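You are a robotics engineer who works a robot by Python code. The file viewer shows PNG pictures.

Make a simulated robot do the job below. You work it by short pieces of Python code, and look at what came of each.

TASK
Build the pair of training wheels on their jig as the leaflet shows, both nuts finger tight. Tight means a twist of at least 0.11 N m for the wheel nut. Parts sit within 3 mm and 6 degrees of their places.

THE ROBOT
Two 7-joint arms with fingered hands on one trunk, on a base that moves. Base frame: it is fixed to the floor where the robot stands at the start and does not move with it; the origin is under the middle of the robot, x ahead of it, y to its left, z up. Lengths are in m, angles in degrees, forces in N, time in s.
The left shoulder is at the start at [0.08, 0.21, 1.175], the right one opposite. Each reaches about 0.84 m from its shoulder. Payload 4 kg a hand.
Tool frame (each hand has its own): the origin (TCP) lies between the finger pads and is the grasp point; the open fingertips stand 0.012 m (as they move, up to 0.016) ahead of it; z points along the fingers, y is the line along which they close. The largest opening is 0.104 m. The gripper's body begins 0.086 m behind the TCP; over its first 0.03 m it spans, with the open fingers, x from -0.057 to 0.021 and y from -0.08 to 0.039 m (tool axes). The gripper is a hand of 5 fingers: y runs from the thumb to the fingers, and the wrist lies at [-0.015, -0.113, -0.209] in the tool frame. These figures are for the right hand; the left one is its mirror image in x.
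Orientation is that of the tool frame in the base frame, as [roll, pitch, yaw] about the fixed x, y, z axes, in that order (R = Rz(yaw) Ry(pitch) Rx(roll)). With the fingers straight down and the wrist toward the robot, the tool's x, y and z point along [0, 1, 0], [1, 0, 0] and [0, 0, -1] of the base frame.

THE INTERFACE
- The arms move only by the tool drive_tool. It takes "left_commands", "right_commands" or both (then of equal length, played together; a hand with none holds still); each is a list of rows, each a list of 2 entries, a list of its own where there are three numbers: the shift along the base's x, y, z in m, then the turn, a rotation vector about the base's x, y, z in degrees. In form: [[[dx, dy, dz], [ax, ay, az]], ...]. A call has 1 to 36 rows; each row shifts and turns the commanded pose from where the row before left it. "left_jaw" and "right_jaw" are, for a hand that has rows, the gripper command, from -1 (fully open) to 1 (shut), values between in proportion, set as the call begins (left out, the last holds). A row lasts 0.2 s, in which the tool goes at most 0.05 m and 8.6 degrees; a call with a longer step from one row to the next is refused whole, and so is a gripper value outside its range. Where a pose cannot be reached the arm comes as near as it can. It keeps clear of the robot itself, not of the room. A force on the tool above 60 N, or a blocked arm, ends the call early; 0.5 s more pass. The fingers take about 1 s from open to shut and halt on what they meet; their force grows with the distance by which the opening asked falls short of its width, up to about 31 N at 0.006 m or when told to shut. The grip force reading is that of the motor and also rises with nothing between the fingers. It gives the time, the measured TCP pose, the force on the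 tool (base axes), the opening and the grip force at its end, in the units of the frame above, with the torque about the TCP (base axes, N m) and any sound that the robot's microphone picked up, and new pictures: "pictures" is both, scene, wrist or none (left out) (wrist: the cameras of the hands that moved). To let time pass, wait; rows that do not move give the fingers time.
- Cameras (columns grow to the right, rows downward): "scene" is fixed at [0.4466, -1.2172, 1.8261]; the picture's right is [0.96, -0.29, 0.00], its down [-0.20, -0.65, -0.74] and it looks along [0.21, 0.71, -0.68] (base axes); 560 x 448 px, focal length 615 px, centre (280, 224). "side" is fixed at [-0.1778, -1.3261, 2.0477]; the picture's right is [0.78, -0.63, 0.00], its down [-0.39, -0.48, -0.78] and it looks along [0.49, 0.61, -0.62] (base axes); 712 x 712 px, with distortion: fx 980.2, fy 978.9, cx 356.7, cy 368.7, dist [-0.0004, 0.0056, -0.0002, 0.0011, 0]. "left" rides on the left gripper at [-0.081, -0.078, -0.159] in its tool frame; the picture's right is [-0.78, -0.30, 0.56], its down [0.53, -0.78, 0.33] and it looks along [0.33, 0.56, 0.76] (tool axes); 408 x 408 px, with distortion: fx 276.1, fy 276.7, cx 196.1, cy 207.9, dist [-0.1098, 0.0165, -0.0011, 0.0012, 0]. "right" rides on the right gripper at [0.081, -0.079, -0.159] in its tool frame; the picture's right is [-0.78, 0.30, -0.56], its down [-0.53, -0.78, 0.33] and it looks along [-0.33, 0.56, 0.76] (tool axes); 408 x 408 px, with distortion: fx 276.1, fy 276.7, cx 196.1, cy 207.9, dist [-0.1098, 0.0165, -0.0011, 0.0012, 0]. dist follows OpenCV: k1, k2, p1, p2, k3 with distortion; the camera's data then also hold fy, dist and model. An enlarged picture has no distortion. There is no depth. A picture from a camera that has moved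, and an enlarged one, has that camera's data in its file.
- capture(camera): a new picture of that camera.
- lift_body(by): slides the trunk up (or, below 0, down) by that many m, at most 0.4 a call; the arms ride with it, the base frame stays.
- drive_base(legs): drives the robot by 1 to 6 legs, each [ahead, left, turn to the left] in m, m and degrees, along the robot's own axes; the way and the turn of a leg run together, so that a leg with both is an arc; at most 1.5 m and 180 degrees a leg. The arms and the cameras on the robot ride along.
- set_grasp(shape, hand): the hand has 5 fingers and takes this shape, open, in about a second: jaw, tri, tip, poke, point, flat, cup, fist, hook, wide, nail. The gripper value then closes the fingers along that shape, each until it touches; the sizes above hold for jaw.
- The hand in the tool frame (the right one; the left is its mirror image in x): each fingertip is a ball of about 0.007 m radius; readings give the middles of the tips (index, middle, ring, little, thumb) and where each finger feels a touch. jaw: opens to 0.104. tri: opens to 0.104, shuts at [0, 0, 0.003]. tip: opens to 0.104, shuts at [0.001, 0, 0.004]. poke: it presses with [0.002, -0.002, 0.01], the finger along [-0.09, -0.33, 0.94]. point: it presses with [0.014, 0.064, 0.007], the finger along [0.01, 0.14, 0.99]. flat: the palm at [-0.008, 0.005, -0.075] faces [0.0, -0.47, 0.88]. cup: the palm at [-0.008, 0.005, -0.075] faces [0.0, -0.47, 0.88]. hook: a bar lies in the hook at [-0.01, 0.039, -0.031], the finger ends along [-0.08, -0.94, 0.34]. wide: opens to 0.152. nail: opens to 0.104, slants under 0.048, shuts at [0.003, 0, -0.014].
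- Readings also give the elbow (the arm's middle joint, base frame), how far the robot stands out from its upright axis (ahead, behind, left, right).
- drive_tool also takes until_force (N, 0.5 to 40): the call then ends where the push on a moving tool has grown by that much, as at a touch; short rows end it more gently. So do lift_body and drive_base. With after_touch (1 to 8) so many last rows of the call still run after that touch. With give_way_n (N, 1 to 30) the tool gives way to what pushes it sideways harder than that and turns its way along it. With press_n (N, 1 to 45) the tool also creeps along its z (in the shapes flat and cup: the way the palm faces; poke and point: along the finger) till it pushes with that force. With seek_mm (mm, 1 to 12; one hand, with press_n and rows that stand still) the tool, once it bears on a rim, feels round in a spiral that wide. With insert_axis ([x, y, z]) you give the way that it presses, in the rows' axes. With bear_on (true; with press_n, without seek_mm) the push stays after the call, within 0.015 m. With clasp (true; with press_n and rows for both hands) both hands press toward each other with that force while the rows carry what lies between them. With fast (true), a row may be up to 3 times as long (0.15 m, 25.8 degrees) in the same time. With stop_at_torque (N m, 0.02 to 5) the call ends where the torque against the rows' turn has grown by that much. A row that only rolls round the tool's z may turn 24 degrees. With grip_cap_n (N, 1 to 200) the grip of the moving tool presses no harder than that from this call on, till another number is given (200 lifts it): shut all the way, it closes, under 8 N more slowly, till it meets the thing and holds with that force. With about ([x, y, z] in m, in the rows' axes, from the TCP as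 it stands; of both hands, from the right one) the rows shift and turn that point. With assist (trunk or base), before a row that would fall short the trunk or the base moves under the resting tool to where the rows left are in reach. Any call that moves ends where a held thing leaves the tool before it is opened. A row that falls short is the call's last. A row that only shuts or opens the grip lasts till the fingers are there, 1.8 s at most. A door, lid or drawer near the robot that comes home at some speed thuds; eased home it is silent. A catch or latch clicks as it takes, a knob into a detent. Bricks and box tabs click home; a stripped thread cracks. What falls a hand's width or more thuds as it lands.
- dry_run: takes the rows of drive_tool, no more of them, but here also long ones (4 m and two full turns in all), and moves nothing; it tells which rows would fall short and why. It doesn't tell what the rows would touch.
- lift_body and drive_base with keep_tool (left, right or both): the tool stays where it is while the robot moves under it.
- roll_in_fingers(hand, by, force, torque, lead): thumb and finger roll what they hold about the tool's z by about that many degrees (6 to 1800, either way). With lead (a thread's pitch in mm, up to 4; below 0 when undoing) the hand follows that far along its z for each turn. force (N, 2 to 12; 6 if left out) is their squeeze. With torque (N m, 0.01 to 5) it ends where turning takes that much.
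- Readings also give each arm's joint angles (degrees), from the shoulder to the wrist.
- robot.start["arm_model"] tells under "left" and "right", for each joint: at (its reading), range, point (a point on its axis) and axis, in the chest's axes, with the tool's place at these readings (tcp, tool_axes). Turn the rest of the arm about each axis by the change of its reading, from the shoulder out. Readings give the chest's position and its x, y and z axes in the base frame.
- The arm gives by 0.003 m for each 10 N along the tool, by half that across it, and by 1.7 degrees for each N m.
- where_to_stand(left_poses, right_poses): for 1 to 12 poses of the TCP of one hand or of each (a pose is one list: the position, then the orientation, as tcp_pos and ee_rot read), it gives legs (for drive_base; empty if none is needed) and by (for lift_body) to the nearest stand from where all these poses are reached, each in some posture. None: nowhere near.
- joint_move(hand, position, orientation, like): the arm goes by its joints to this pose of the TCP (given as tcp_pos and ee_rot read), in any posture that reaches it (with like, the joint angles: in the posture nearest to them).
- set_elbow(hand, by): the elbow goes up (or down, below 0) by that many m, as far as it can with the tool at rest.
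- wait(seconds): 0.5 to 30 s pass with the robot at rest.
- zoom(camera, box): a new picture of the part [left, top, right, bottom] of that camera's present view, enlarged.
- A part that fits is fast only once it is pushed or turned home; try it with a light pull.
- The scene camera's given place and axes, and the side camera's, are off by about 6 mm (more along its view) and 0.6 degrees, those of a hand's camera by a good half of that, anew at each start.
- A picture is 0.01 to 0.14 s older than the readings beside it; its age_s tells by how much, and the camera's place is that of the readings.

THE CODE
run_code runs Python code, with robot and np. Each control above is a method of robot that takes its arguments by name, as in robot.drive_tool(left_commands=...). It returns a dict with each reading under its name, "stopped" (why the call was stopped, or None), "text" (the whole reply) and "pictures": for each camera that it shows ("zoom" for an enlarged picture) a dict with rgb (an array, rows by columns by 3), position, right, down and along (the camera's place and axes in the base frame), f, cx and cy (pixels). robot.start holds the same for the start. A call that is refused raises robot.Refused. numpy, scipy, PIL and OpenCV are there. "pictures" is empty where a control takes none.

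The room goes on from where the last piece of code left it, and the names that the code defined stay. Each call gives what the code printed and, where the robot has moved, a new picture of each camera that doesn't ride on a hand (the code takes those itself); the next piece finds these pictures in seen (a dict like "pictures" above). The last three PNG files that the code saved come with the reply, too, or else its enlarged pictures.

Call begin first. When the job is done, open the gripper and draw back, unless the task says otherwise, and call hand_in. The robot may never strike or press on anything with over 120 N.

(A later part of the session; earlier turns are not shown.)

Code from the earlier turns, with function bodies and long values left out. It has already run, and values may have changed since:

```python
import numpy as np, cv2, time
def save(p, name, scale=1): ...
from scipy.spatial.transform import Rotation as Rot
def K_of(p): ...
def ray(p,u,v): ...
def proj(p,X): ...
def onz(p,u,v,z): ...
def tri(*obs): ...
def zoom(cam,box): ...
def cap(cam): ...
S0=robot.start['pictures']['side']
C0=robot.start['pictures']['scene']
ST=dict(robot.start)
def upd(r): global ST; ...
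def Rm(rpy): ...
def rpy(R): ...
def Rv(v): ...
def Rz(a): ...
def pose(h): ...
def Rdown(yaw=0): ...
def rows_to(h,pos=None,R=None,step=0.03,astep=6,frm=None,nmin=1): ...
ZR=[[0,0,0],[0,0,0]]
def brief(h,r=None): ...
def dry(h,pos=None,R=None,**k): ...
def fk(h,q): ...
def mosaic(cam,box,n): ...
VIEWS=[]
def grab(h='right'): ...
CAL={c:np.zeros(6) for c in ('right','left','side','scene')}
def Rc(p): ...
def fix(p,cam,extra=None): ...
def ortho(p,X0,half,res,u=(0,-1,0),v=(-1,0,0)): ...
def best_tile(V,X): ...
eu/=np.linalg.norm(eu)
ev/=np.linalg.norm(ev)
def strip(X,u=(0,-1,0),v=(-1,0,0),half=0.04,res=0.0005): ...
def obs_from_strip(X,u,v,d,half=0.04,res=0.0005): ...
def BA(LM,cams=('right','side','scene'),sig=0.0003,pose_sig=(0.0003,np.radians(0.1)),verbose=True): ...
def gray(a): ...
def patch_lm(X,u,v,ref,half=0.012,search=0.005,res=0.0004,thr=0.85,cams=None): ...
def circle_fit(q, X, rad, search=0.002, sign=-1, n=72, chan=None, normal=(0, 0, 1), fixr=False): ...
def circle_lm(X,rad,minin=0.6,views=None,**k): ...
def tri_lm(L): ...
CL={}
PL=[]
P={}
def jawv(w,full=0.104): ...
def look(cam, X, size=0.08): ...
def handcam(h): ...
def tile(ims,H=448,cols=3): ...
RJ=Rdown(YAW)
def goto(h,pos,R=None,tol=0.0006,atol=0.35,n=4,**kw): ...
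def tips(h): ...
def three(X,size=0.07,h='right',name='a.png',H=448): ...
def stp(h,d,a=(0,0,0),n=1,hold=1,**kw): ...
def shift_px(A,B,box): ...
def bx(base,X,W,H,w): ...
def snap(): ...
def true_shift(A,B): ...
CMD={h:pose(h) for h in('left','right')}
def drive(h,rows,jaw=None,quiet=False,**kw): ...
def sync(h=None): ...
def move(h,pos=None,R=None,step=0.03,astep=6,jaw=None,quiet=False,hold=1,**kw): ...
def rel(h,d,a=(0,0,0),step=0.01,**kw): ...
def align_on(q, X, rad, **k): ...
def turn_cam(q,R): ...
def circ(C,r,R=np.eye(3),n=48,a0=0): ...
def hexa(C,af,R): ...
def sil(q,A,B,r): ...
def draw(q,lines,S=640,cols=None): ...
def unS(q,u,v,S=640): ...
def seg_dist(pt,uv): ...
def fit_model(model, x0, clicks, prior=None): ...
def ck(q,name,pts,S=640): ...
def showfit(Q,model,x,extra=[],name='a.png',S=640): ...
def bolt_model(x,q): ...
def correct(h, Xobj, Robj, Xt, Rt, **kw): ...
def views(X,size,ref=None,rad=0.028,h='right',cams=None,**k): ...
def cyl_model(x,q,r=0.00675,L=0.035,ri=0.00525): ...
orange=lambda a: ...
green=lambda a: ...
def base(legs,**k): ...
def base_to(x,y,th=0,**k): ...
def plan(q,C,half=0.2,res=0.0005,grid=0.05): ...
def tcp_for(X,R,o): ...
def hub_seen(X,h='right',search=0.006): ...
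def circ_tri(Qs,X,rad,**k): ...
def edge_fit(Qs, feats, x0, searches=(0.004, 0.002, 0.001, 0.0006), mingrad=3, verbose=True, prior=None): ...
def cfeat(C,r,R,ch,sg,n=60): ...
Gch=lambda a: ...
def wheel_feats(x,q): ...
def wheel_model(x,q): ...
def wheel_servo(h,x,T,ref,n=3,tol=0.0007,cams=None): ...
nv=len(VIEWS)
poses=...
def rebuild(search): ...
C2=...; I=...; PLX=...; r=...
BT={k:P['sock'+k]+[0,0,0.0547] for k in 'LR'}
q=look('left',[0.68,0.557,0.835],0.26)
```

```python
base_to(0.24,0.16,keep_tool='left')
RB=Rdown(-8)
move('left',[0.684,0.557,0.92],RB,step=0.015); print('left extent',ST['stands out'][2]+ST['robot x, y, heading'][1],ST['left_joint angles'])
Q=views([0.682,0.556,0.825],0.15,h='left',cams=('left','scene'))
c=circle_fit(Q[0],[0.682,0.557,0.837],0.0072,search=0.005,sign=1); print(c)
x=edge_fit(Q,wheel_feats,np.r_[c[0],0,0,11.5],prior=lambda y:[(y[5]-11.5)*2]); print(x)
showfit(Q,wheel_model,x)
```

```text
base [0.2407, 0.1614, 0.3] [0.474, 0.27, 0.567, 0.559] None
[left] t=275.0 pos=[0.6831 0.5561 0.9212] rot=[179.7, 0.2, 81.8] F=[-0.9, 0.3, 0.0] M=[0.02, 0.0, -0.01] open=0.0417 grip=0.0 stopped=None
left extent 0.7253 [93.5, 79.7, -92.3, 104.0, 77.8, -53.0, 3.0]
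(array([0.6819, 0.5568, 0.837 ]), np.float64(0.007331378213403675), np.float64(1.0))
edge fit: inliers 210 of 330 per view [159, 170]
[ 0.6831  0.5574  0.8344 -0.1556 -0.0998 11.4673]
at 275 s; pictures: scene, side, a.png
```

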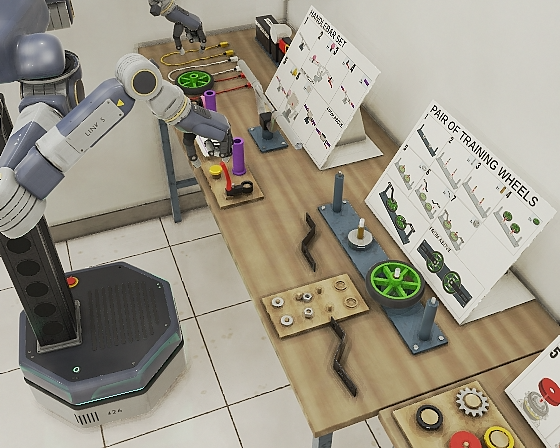

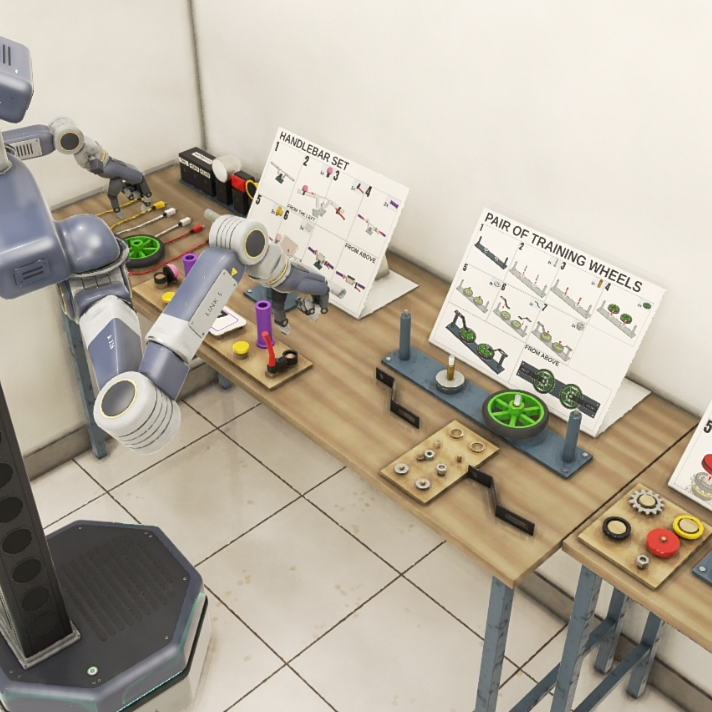

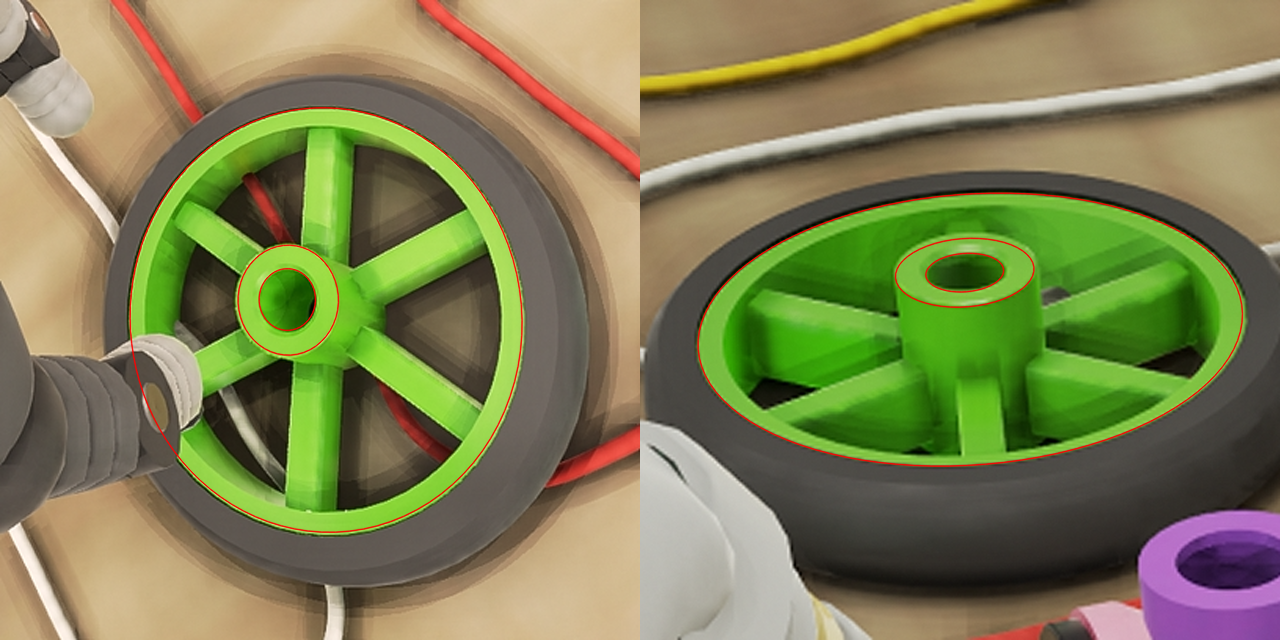

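```python
HB=np.array([0.6828,0.5572,0.8358]); PCW=np.array([0,-0.0005,0])
t=HB-RB@PCW
move('left',[t[0],t[1],0.855],RB,step=0.01)
c,q=hub_seen(HB,h='left',search=0.004); e=pose('left')[0]-c[0]+RB@PCW; e[2]=0; print('off',e*1000)
move('left',np.r_[CMD['left'][0][:2]-0.7*e[:2],0.830],RB,step=0.004,hold=2)
Q=views(HB-[0,0,0.005],0.14,h='left',cams=('left','scene'))
x=edge_fit(Q,wheel_feats,np.r_[HB,0,0,11.5],prior=lambda y:[(y[5]-11.5)*2]); print(x)
p0,R0=pose('left'); print('hub top in tool frame',R0.T@(x[:3]-p0)*1000, ST['left_fingertips'])
showfit(Q,wheel_model,x)
```

```text
[left] t=276.8 pos=[0.682  0.5565 0.8556] rot=[-179.8, 0.3, 82.0] F=[-0.5, -0.3, 1.1] M=[0.02, -0.02, -0.01] open=0.0417 grip=0.0 stopped=None
off [-0.3746  1.2793  0.    ]
[left] t=278.7 pos=[0.6827 0.5571 0.8303] rot=[-179.9, 0.3, 82.0] F=[-0.8, 1.0, 0.2] M=[-0.02, 0.0, 0.01] open=0.0417 grip=0.2 stopped=None
edge fit: inliers 165 of 260 per view [128, 131]
[ 0.6817  0.5558  0.8352 -0.1357  0.822  11.1287]
hub top in tool frame [-1.4625 -0.8286 -4.8525] [[-0.0002, 0.0281, 0.0043], [0.0088, -0.0039, -0.0472], [0.0244, -0.0065, -0.0567], [0.0366, -0.0088, -0.0617], [0.0004, -0.0289, 0.002]]
at 279 s; pictures: scene, side, a.png
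```

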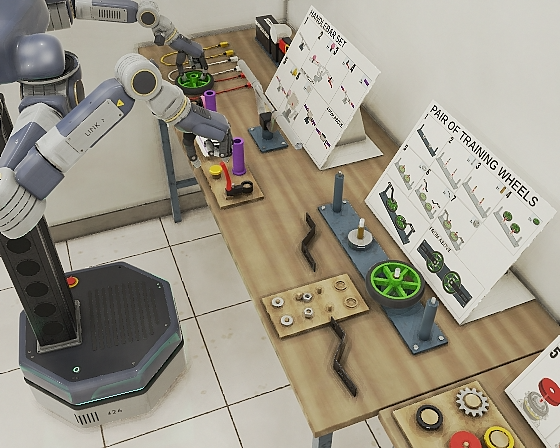

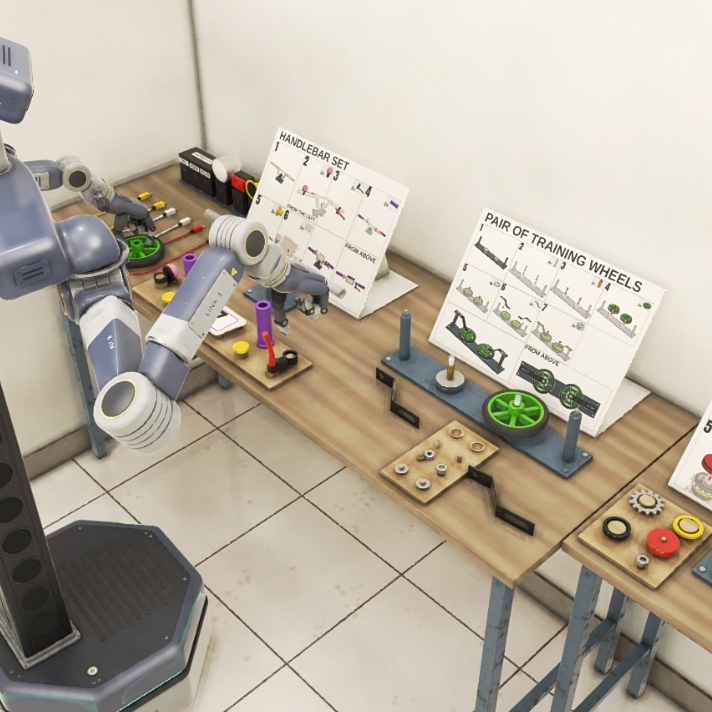

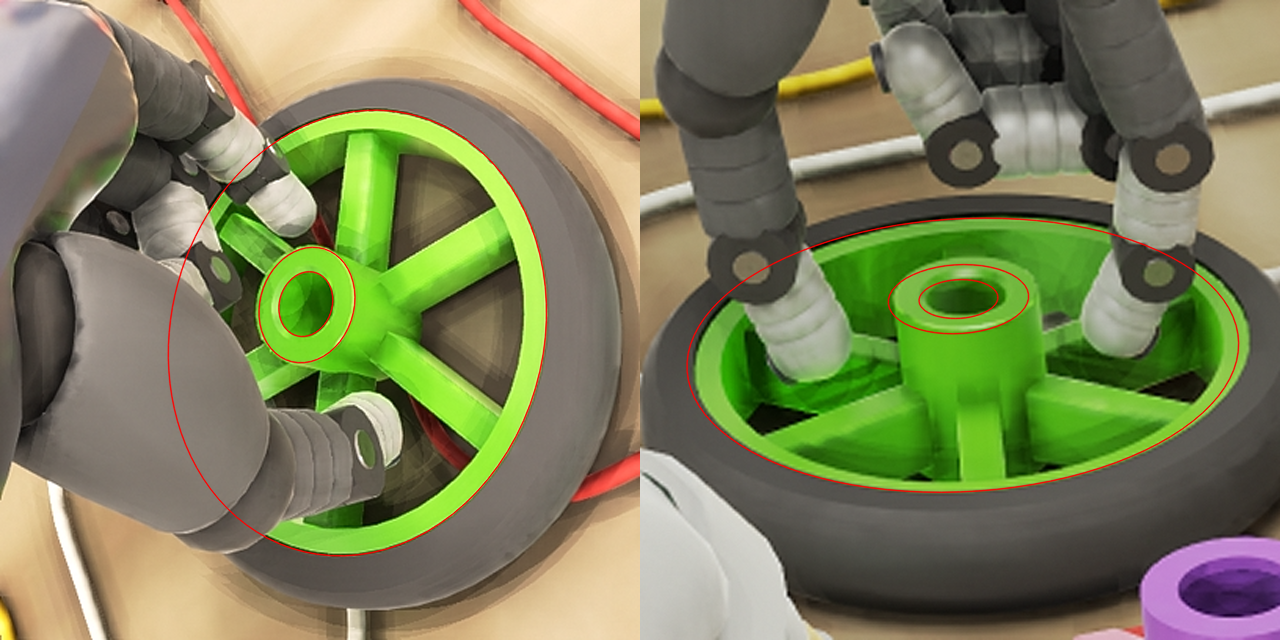

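```python
rel('left',RB@np.array([-0.0013,-0.0003,0.0008]))
r=drive('left',[ZR]*6,jaw=1,grip_cap_n=15); print(ST['left_fingertips'],ST.get('left_touch'))
rel('left',[0,0,0.02],step=0.004); rel('left',[0,0,0.03],step=0.01)
r=upd(robot.wait(seconds=1)); print(r['left_mean force'],r['left_finger_force'],r['left_opening'])
T=pose('left')[0]+[0,0,0.005]
Q=views(T-[0,0,0.02],0.2,h='left',cams=('left','scene'))
x=edge_fit(Q,wheel_feats,np.r_[T,0,0,11.5],prior=lambda y:[(y[5]-11.5)*2]); print(x)
showfit(Q,wheel_model,x)
```

```text
[left] t=279.2 pos=[0.6816 0.5557 0.8288] rot=[-179.9, 0.2, 82.0] F=[0.3, 0.8, 0.2] M=[-0.02, 0.01, 0.01] open=0.0417 grip=0.1 stopped=None
[left] t=281.7 pos=[0.6817 0.5557 0.8287] rot=[-179.9, 0.3, 82.0] F=[-0.1, 0.5, -0.4] M=[0.03, 0.0, 0.02] open=0.0233 grip=6.6 stopped=None
[[0.0002, 0.0188, 0.0042], [0.0076, -0.0045, -0.0591], [0.0254, -0.0053, -0.065], [0.0375, -0.0056, -0.07], [-0.0003, -0.0165, 0.0029]] [[0.0007, 0.0151, 0.0038], None, None, None, [0.0009, -0.0115, 0.0031]]
[left] t=283.2 pos=[0.681  0.5545 0.8486] rot=[-179.9, 0.3, 82.0] F=[-0.3, -0.1, -0.9] M=[-0.01, 0.05, 0.0] open=0.0228 grip=15.8 stopped=None
[left] t=284.5 pos=[0.6813 0.5565 0.8784] rot=[-179.9, 0.3, 82.0] F=[0.6, 0.0, -1.5] M=[0.0, -0.01, 0.03] open=0.0232 grip=14.6 stopped=None
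[0.05, 0.04, -1.1] 15.5 0.0232
edge fit: inliers 194 of 295 per view [137, 157]
[ 0.6845  0.5578  0.8838 -8.6253  3.4408 11.3237]
at 286 s; pictures: scene, side, a.png
```

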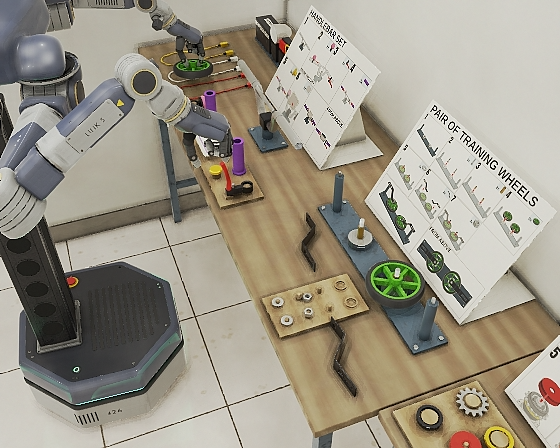

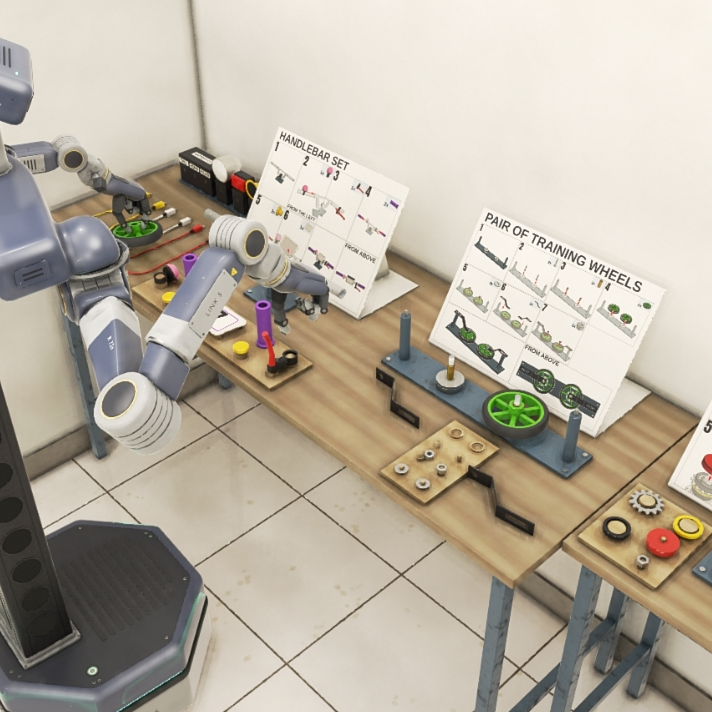

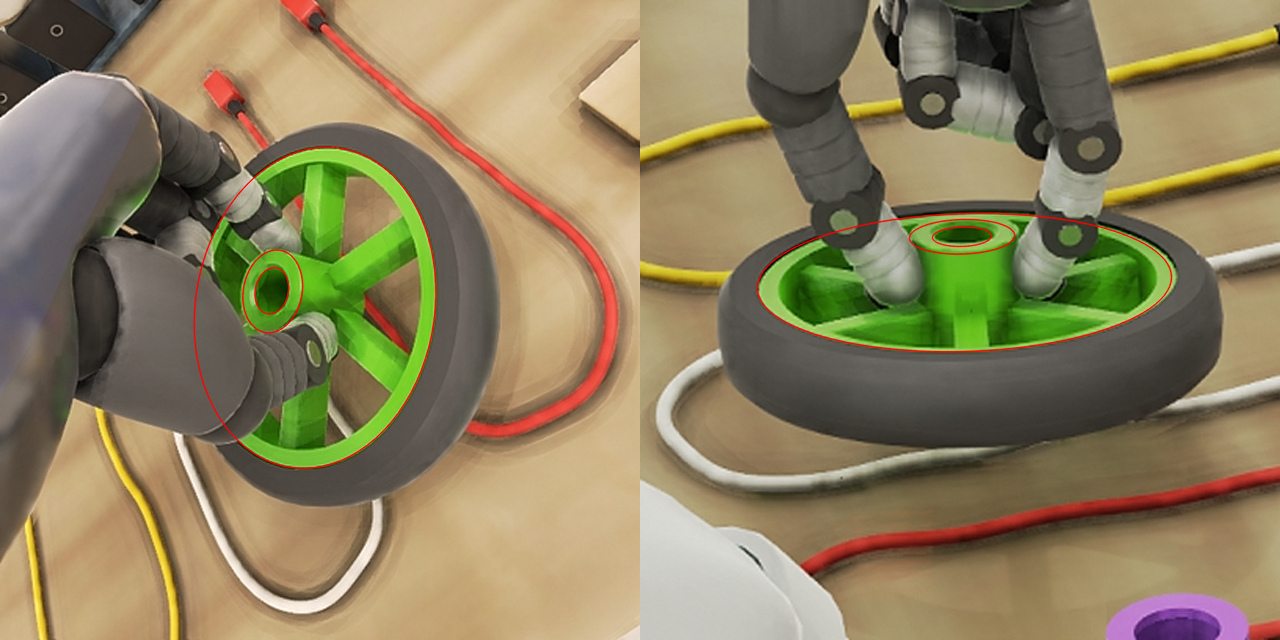

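```python
p0,R0=pose('left'); offB=R0.T@(x[:3]-p0); RWB=R0.T@Rv([x[3],x[4],0])
move('left',[0.68,0.55,1.03],step=0.02)
move('left',[0.68,0.44,1.03],step=0.02)
base_to(0.26,-0.42); brief('left')
# hand orientation that levels the wheel, with yaw about -15
ax=RWB[:,2]; Rl=Rdown(-15); a=Rl@ax; Rl=Rot.from_rotvec(np.cross(a,[0,0,1])).as_matrix()@Rl
T=BT['L']+[0,0,0.034+0.012]
move('left',np.r_[(T-Rl@offB)[:2],1.0],Rl,step=0.02)
move('left',T-Rl@offB,Rl,step=0.01,hold=2)
Q=views(T-[0,0,0.015],0.14,P['sockL'],h='left')
x=edge_fit(Q,wheel_feats,np.r_[T,0,0,11.5],prior=lambda y:[(y[5]-11.5)*0.5]); print((x[:3]-T)*1000,x[3:])
showfit(Q,wheel_model,x)
```

```text
[left] t=287.5 pos=[0.6813 0.5504 1.0307] rot=[-179.9, 0.2, 82.0] F=[-0.9, 1.0, -1.3] M=[0.01, 0.03, 0.0] open=0.0228 grip=15.2 stopped=None
[left] t=289.4 pos=[0.6792 0.4387 1.0296] rot=[179.8, 0.0, 81.9] F=[0.3, -0.3, -0.9] M=[-0.02, 0.01, 0.01] open=0.0227 grip=14.8 stopped=None
base [0.26, -0.4335, 1.1] [0.485, 0.27, 0.577, 0.554] None
[left] t=292.9 pos=[ 0.697  -0.141   1.0298] rot=[179.8, 0.0, 83.2] F=[-0.3, -0.3, -1.3] M=[0.01, 0.0, 0.02] open=0.0227 grip=15.1 stopped=None
[left] t=296.5 pos=[ 0.914  -0.2748  1.0009] rot=[177.8, -8.8, 74.9] F=[-0.5, 0.3, -1.0] M=[0.01, -0.02, -0.04] open=0.0231 grip=15.8 stopped=None
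[left] t=298.6 pos=[ 0.9143 -0.2721  0.9215] rot=[177.8, -8.8, 74.9] F=[-0.6, 0.0, -1.6] M=[-0.01, 0.02, 0.0] open=0.0231 grip=15.2 stopped=None
align left [-0.01 -0.9   0.  ] 0.25
edge fit: inliers 252 of 430 per view [135, 141, 153]
[-1.1504  4.7244  0.023 ] [-4.771  -0.6251 11.5304]
at 299 s; pictures: scene, side, a.png
```

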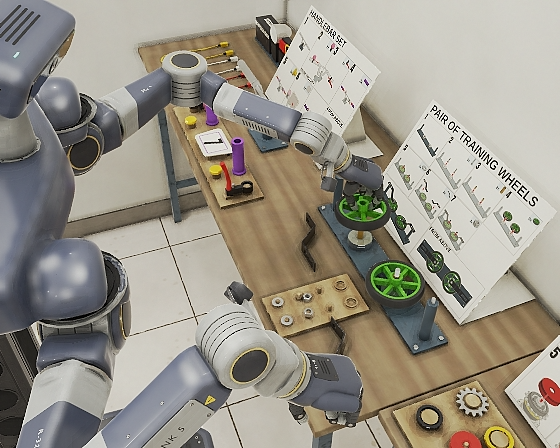

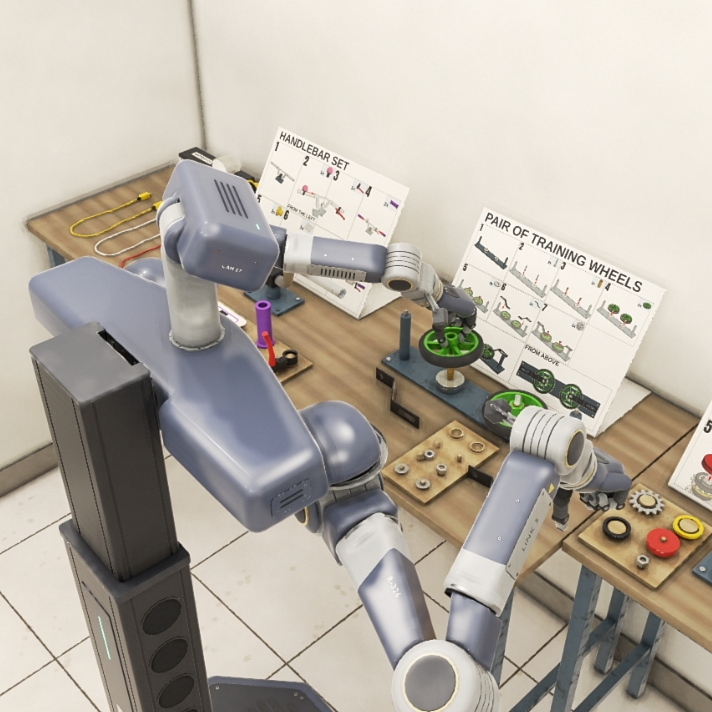

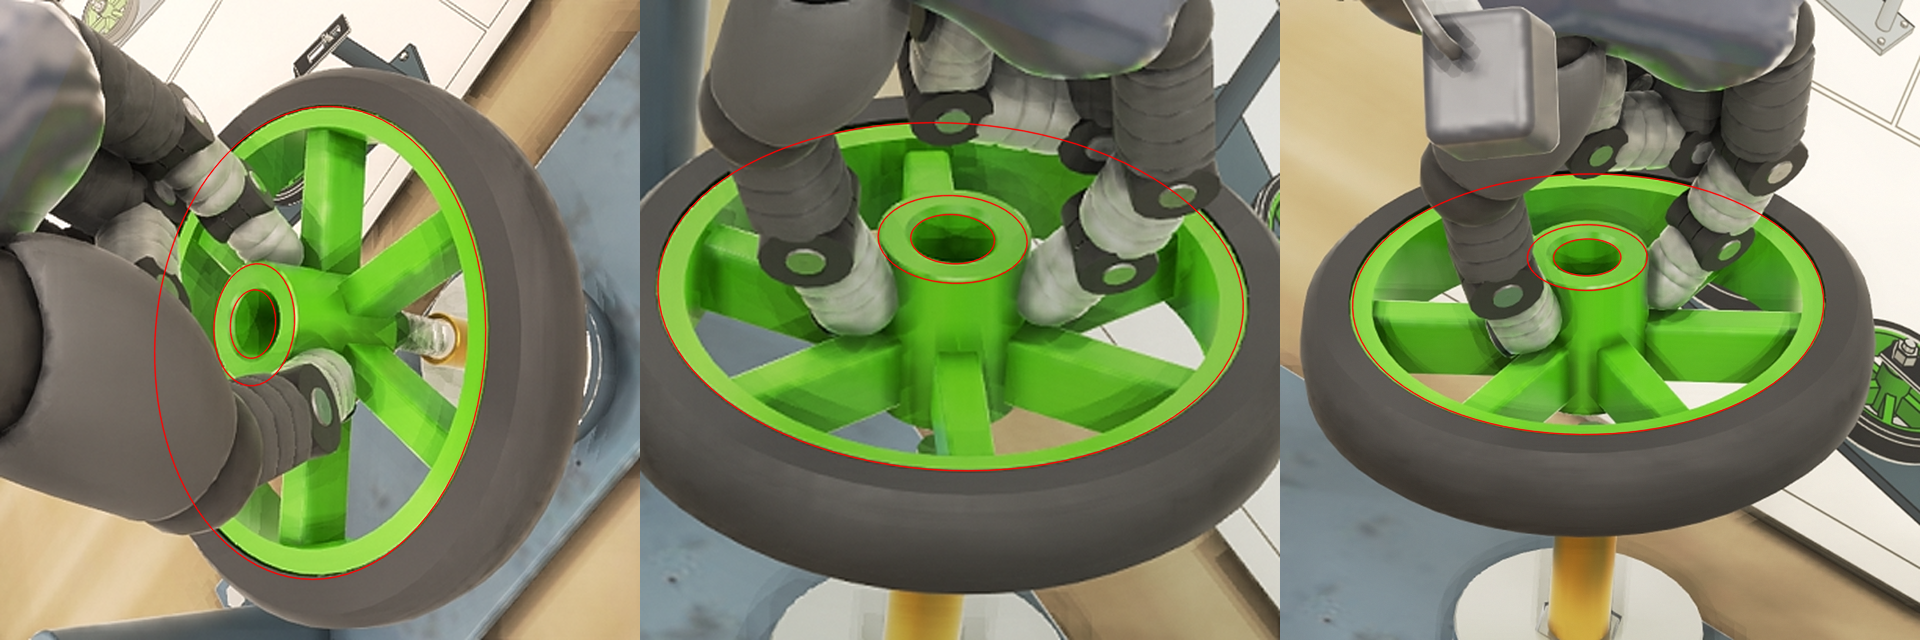

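```python
T=BT['L']+[0,0,0.034+0.005]
x,Q=wheel_servo('left',x,T,P['sockL'],n=4); brief('left')
showfit(Q,wheel_model,x,extra=[circ(P['sockL']+[0,0,0.035],0.00675),circ(P['sockL'],0.028)])
```

```text
no align (array([ 0.9166, -0.2746,  0.8273]), np.float64(0.02838987022291994), np.float64(0.20833333333333334))
edge fit: inliers 270 of 407 per view [136, 135, 135]
top [ 0.3201 -0.087   0.1991] bottom [ 0.4338 -0.5043] [-0.7245 -0.1973 11.8404]
[left] t=299.7 pos=[ 0.9151 -0.2783  0.9146] rot=[179.7, -13.3, 75.1] F=[0.0, -0.2, -0.9] M=[-0.05, -0.01, 0.0] open=0.0232 grip=15.0 stopped=None
at 300 s; pictures: scene, side, a.png
```

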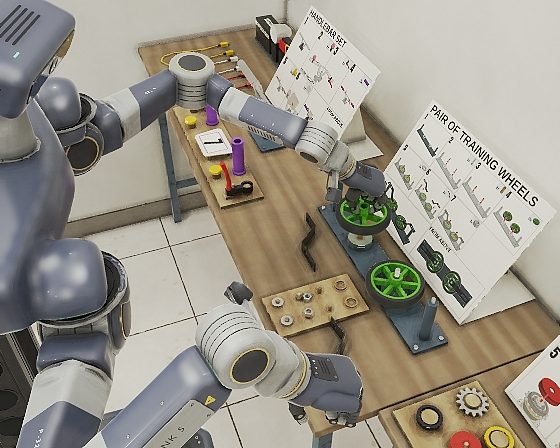

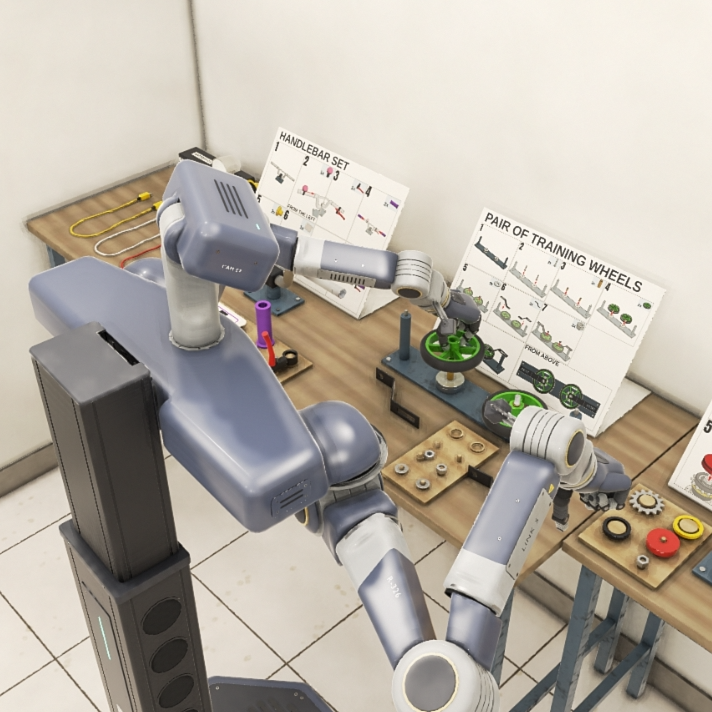

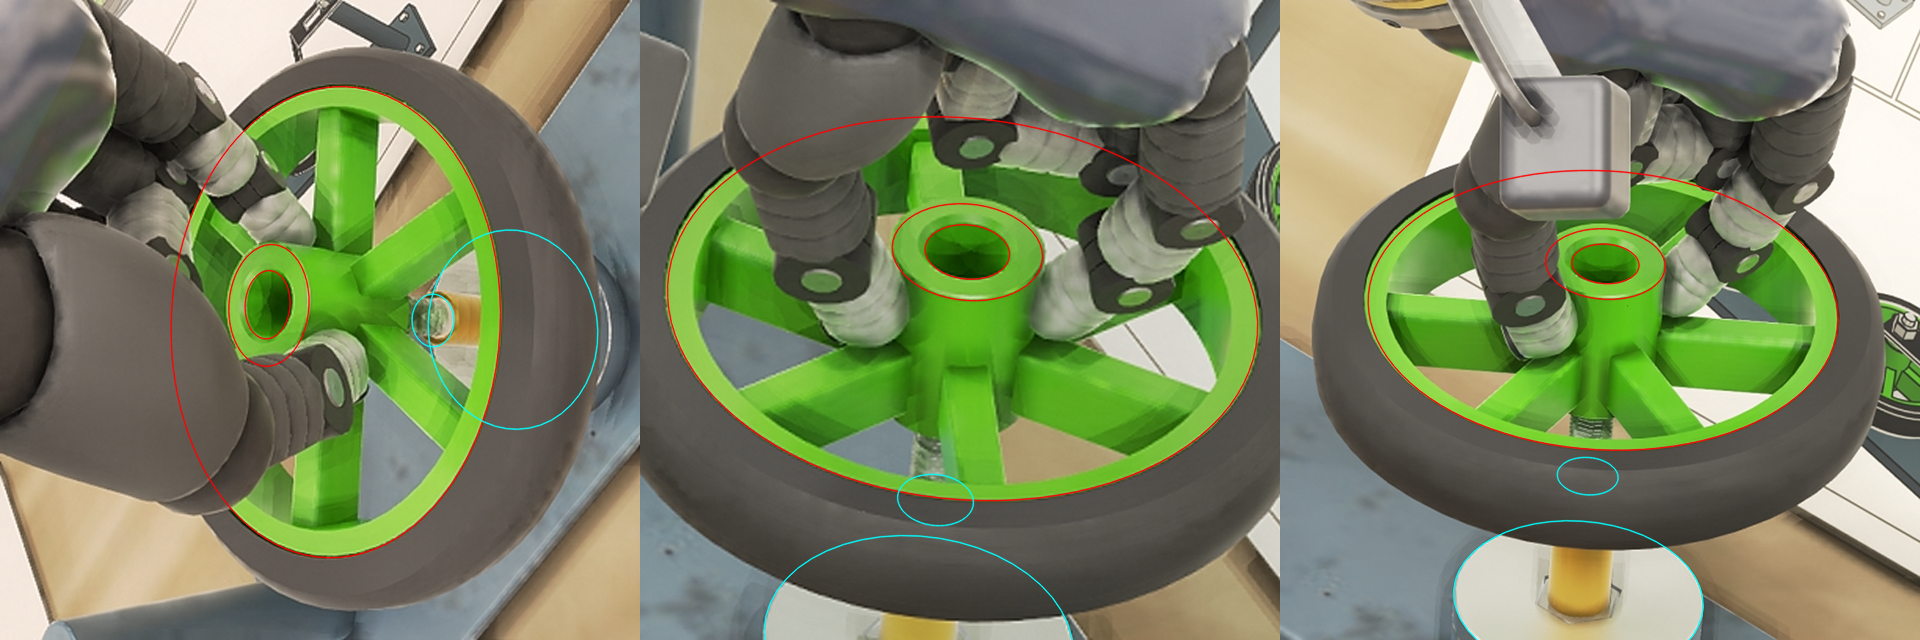

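```python
z0=CMD['left'][0][2]
r=drive('left',[[[-0.0001,0.0001,-0.002],[0,0,0]]]*4+[[[0,0,-0.002],[0,0,0]]]*7+[[[0,0,-0.001],[0,0,0]]]*12,until_force=3); print(z0-r['left_tcp_pos'][2])
if not r['stopped']:
    r=drive('left',[[[0,0,-0.002],[0,0,0]]]*11+[[[0,0,-0.001],[0,0,0]]]*8,until_force=3); print(z0-r['left_tcp_pos'][2])
T=x[:3]-[0,0,z0-r['left_tcp_pos'][2]]
Q=views(T-[0,0,0.012],0.14,h='left')
x=edge_fit(Q,wheel_feats,np.r_[T,0,0,11.5],prior=lambda y:[(y[5]-11.5)*0.5]); print((x[:3]-P['sockL'])*1000,x[3:])
showfit(Q,wheel_model,x)
```

```text
[left] t=303.6 pos=[ 0.9166 -0.2781  0.89  ] rot=[179.8, -13.3, 75.1] F=[0.2, 0.3, 0.4] M=[0.04, -0.04, -0.01] open=0.0218 grip=15.6 stopped=stopped in row 17 (left hand): the force on the tool changed by as much as was asked; the commanded pose now lies on the row's line, as far along as the tool got
0.02457805408657887
edge fit: inliers 306 of 411 per view [136, 130, 144]
[ 0.4032  0.0364 69.2862] [ 0.2231 -0.0373 11.456 ]
at 304 s; pictures: scene, side, a.png
```

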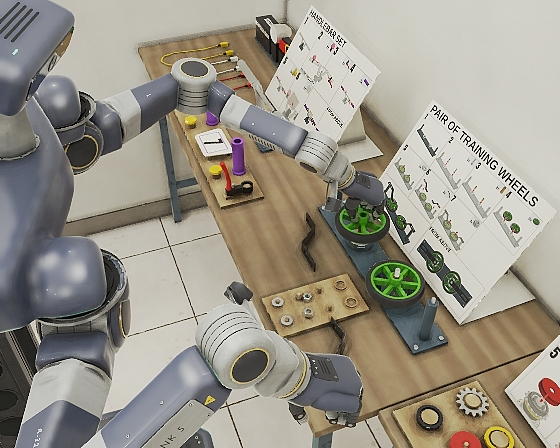

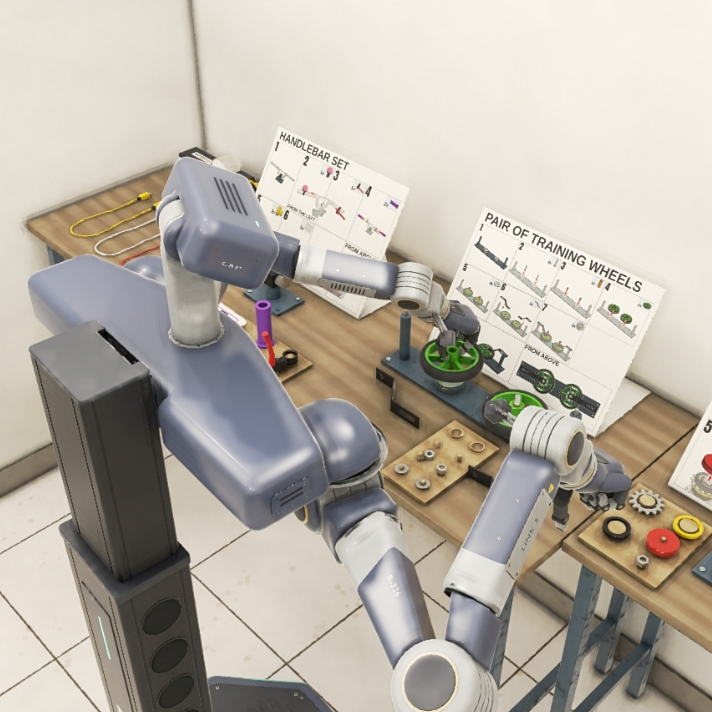

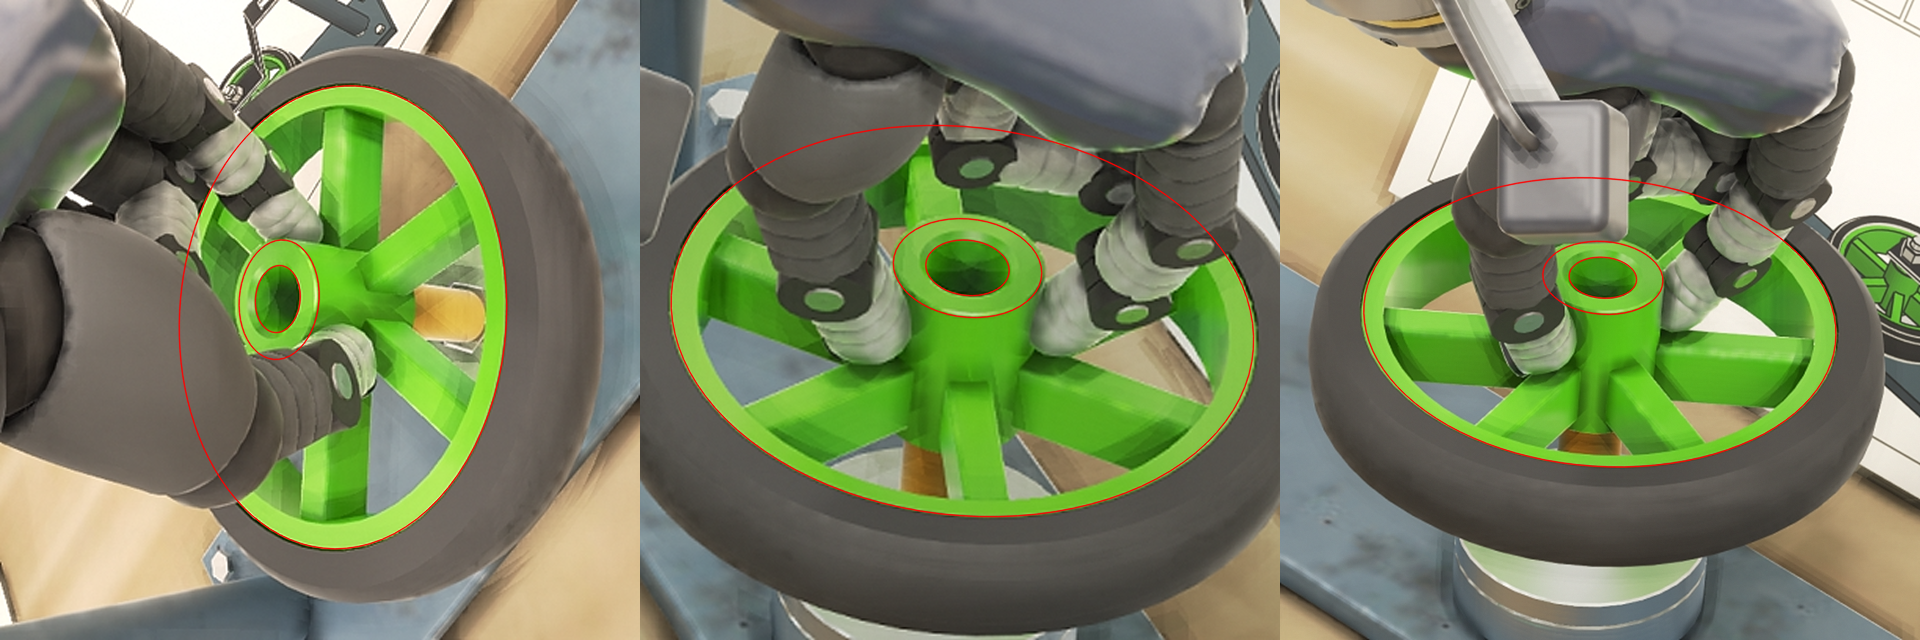

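```python
drive('left',[[[-0.0008,0,0.002],[0,0,0]],ZR,ZR])
z0=CMD['left'][0][2]
r=drive('left',[[[0,0,-0.001],[0,0,0]]]*10,until_force=3); print(z0-r['left_tcp_pos'][2])
T=x[:3]-[0,0,z0-r['left_tcp_pos'][2]-0.002]
Q=views(T-[0,0,0.012],0.14,h='left')
x=edge_fit(Q,wheel_feats,np.r_[T,0,0,11.5],prior=lambda y:[(y[5]-11.5)*0.5]); print((x[:3]-P['sockL'])*1000,x[3:])
showfit(Q,wheel_model,x,S=500)
```

```text
[left] t=304.3 pos=[ 0.9139 -0.2772  0.8915] rot=[179.8, -13.3, 75.1] F=[-0.5, 0.3, -0.8] M=[0.01, 0.01, -0.03] open=0.0217 grip=14.6 stopped=None
[left] t=306.6 pos=[ 0.9155 -0.277   0.8819] rot=[179.8, -13.3, 75.1] F=[-0.7, -0.3, -0.7] M=[0.01, 0.01, 0.0] open=0.0213 grip=15.2 stopped=None
0.009950000000000014
edge fit: inliers 273 of 415 per view [135, 134, 145]
[-0.4474  1.0545 60.5285] [-2.0643  0.0634 11.8542]
at 307 s; pictures: scene, side, a.png
```

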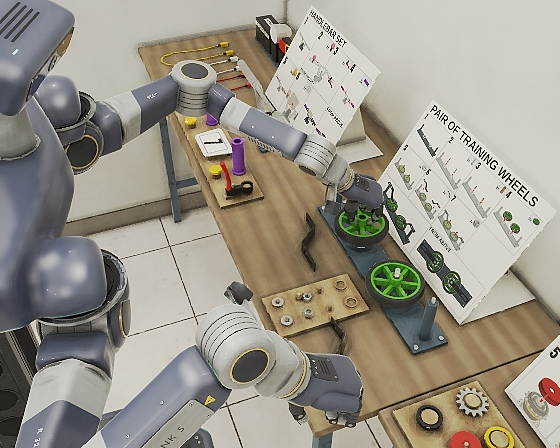

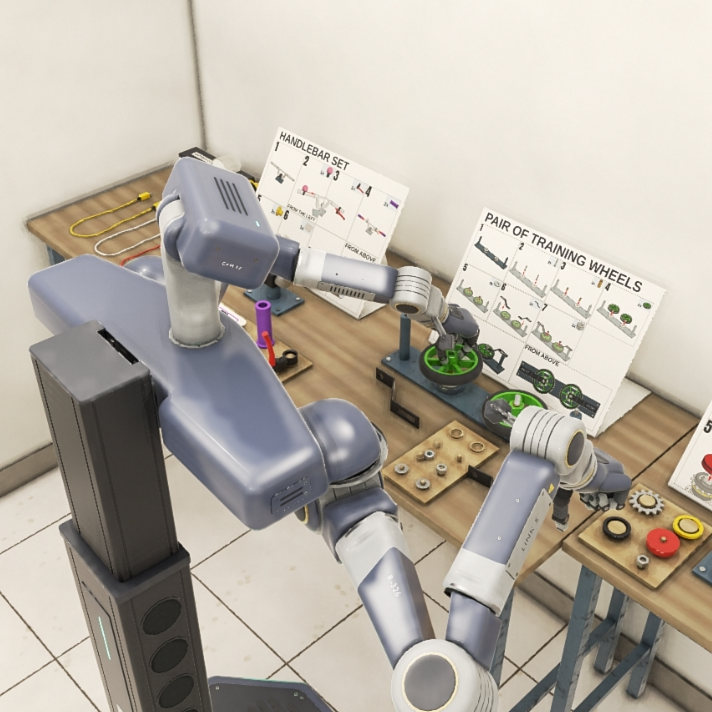

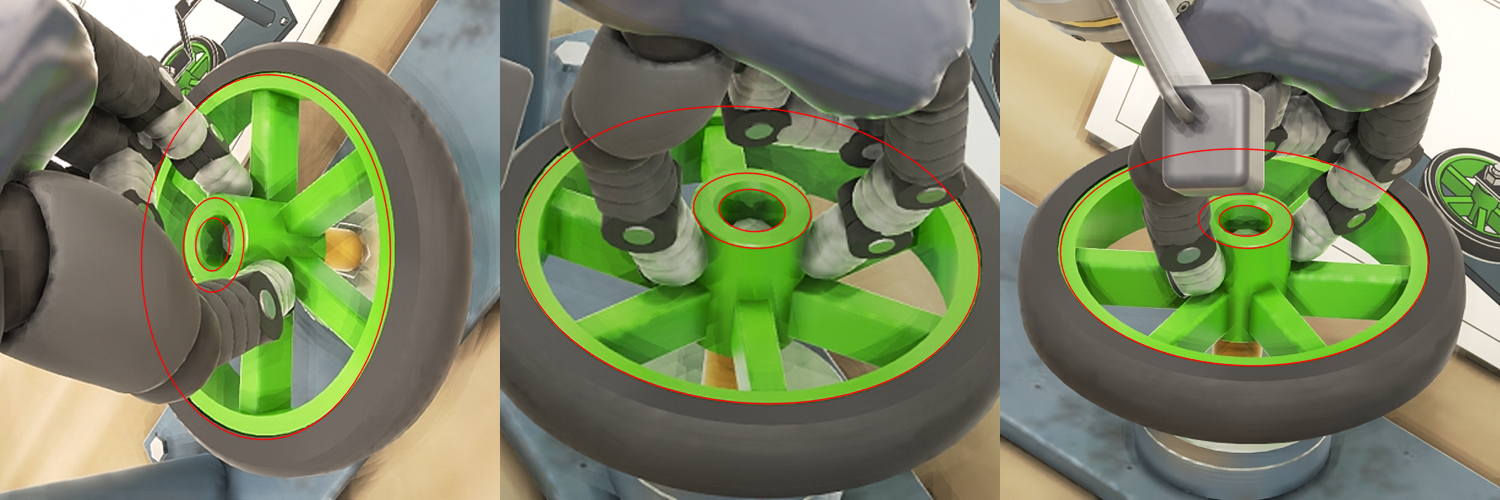

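```python
z0=CMD['left'][0][2]
r=drive('left',[[[0,-0.0001,-0.002],[0,0,0]]]*4+[[[0,0,-0.002],[0,0,0]]]*7+[[[0,0,-0.001],[0,0,0]]]*9,until_force=3); d=z0-r['left_tcp_pos'][2]; print(d)
if d>0.023:
    drive('left',[ZR]*4,jaw=jawv(0.042))
    rel('left',[0,0,0.03],step=0.008); rel('left',[0,0,0.07],step=0.02)
    move('left',[0.70,-0.14,1.06],Rdown(0))
T=P['sockL']+[0,0,0.034]
Q=views(T-[0,0,0.005],0.14,h='left',cams=('scene','side'))
x=edge_fit(Q,wheel_feats,np.r_[T,0,0,11.5],prior=lambda y:[(y[5]-11.5)*0.5]); print((x[:3]-P['sockL'])*1000,x[3:])
showfit(Q,wheel_model,x)
```

```text
[left] t=311.1 pos=[ 0.9146 -0.2785  0.8549] rot=[179.8, -13.3, 75.1] F=[0.3, 0.7, -0.7] M=[0.02, 0.01, 0.01] open=0.0219 grip=15.6 stopped=stopped in row 20 (left hand): the force on the tool changed by as much as was asked; the commanded pose now lies on the row's line, as far along as the tool got
0.027000000000000024
[left] t=313.2 pos=[ 0.912  -0.278   0.8558] rot=[179.7, -13.3, 75.1] F=[0.2, 0.3, 1.3] M=[-0.02, -0.01, 0.02] open=0.0431 grip=0.1 stopped=None
[left] t=314.5 pos=[ 0.9141 -0.2768  0.8846] rot=[179.8, -13.3, 75.1] F=[0.3, -0.3, 0.0] M=[-0.02, 0.0, 0.0] open=0.0432 grip=0.1 stopped=None
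[left] t=315.9 pos=[ 0.9145 -0.2776  0.9533] rot=[179.7, -13.3, 75.0] F=[-0.2, 0.1, 0.2] M=[-0.01, 0.02, -0.02] open=0.0432 grip=0.0 stopped=None
[left] t=318.5 pos=[ 0.6988 -0.139   1.0608] rot=[179.9, 0.1, 89.5] F=[0.5, 0.0, 0.1] M=[0.0, -0.01, 0.01] open=0.0432 grip=0.0 stopped=None
edge fit: inliers 237 of 317 per view [156, 160]
[-1.1304  0.0719 33.9079] [ 0.0058  0.0122 11.3579]
at 318 s; pictures: scene, side, a.png
```

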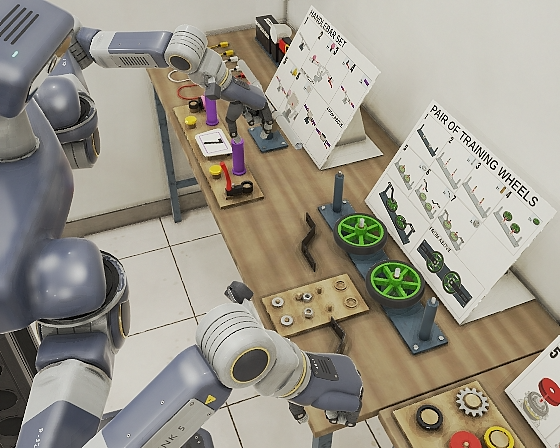

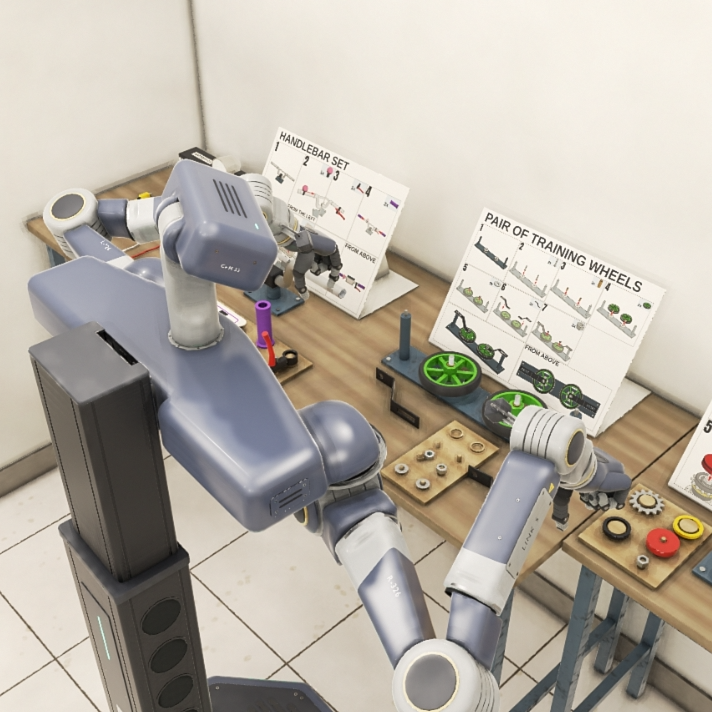

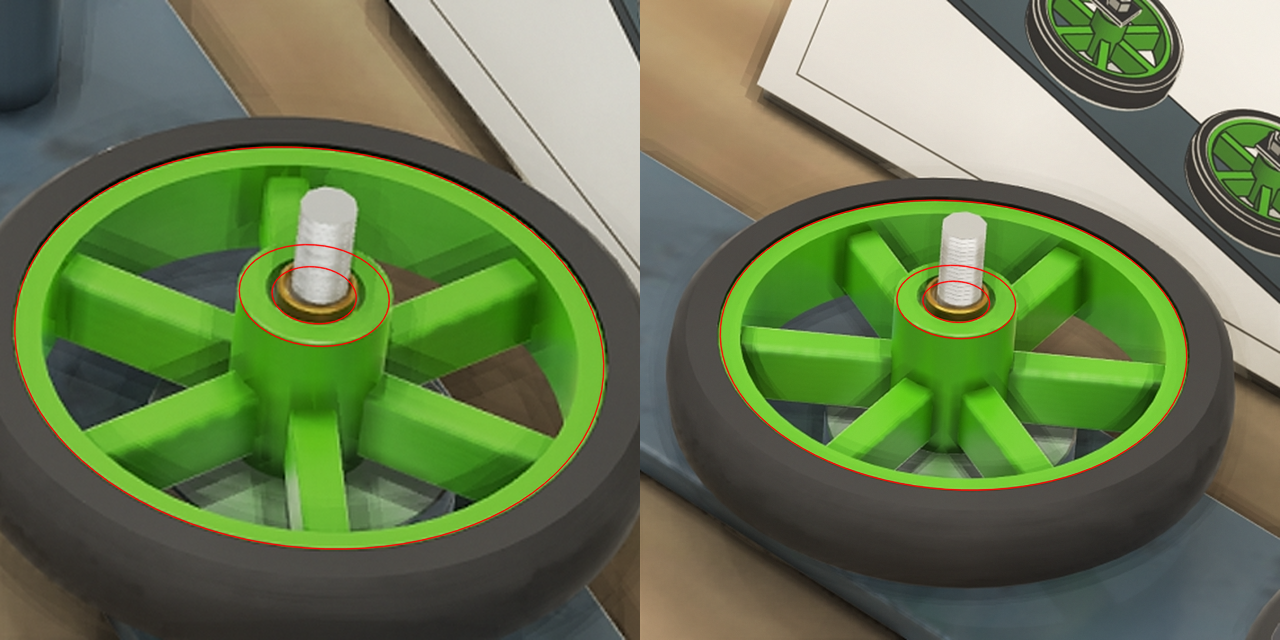

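```python
base_to(0.27,-0.14)
upd(robot.set_grasp(shape='tri',hand='right')); sync()
drive('right',[ZR]*4,jaw=jawv(0.036),quiet=True)
g=P['wL']
move('right',[g[0],g[1],0.95],RJ); move('right',[g[0],g[1],0.85],RJ,step=0.015,hold=2); print(ST['right_joint angles'],ST['right_elbow'])
def washer_model(x,q,th=0.0025):
    R=Rv([x[3],x[4],0]); T=np.array(x[:3]); a=R[:,2]
    return {'o':[circ(T,0.012,R)],'i':[circ(T,0.0056,R)],'ob':[circ(T-a*th,0.012,R)]}
Q=views(g,0.045,g,rad=0.012)
showfit(Q,washer_model,np.r_[g,0,0])
```

```text
base [0.2757, -0.1426, 0.3] [0.494, 0.27, 0.571, 0.559] None
[right] t=325.6 pos=[ 0.6824 -0.3988  0.9537] rot=[-179.7, 0.0, 94.4] F=[-0.5, -0.6, 0.4] M=[-0.02, 0.0, 0.06] open=0.037 grip=0.0 stopped=None
[right] t=327.4 pos=[ 0.6824 -0.3979  0.8506] rot=[-179.7, 0.0, 94.4] F=[0.4, -0.7, 0.8] M=[0.01, -0.03, 0.0] open=0.037 grip=0.0 stopped=None
[90.3, 56.6, -105.3, 122.5, 34.3, -64.9, 33.9] [0.3337, -0.6075, 1.0155]
align right [0.16 1.09 0.  ] 0.9
at 327 s; pictures: scene, side, a.png
```

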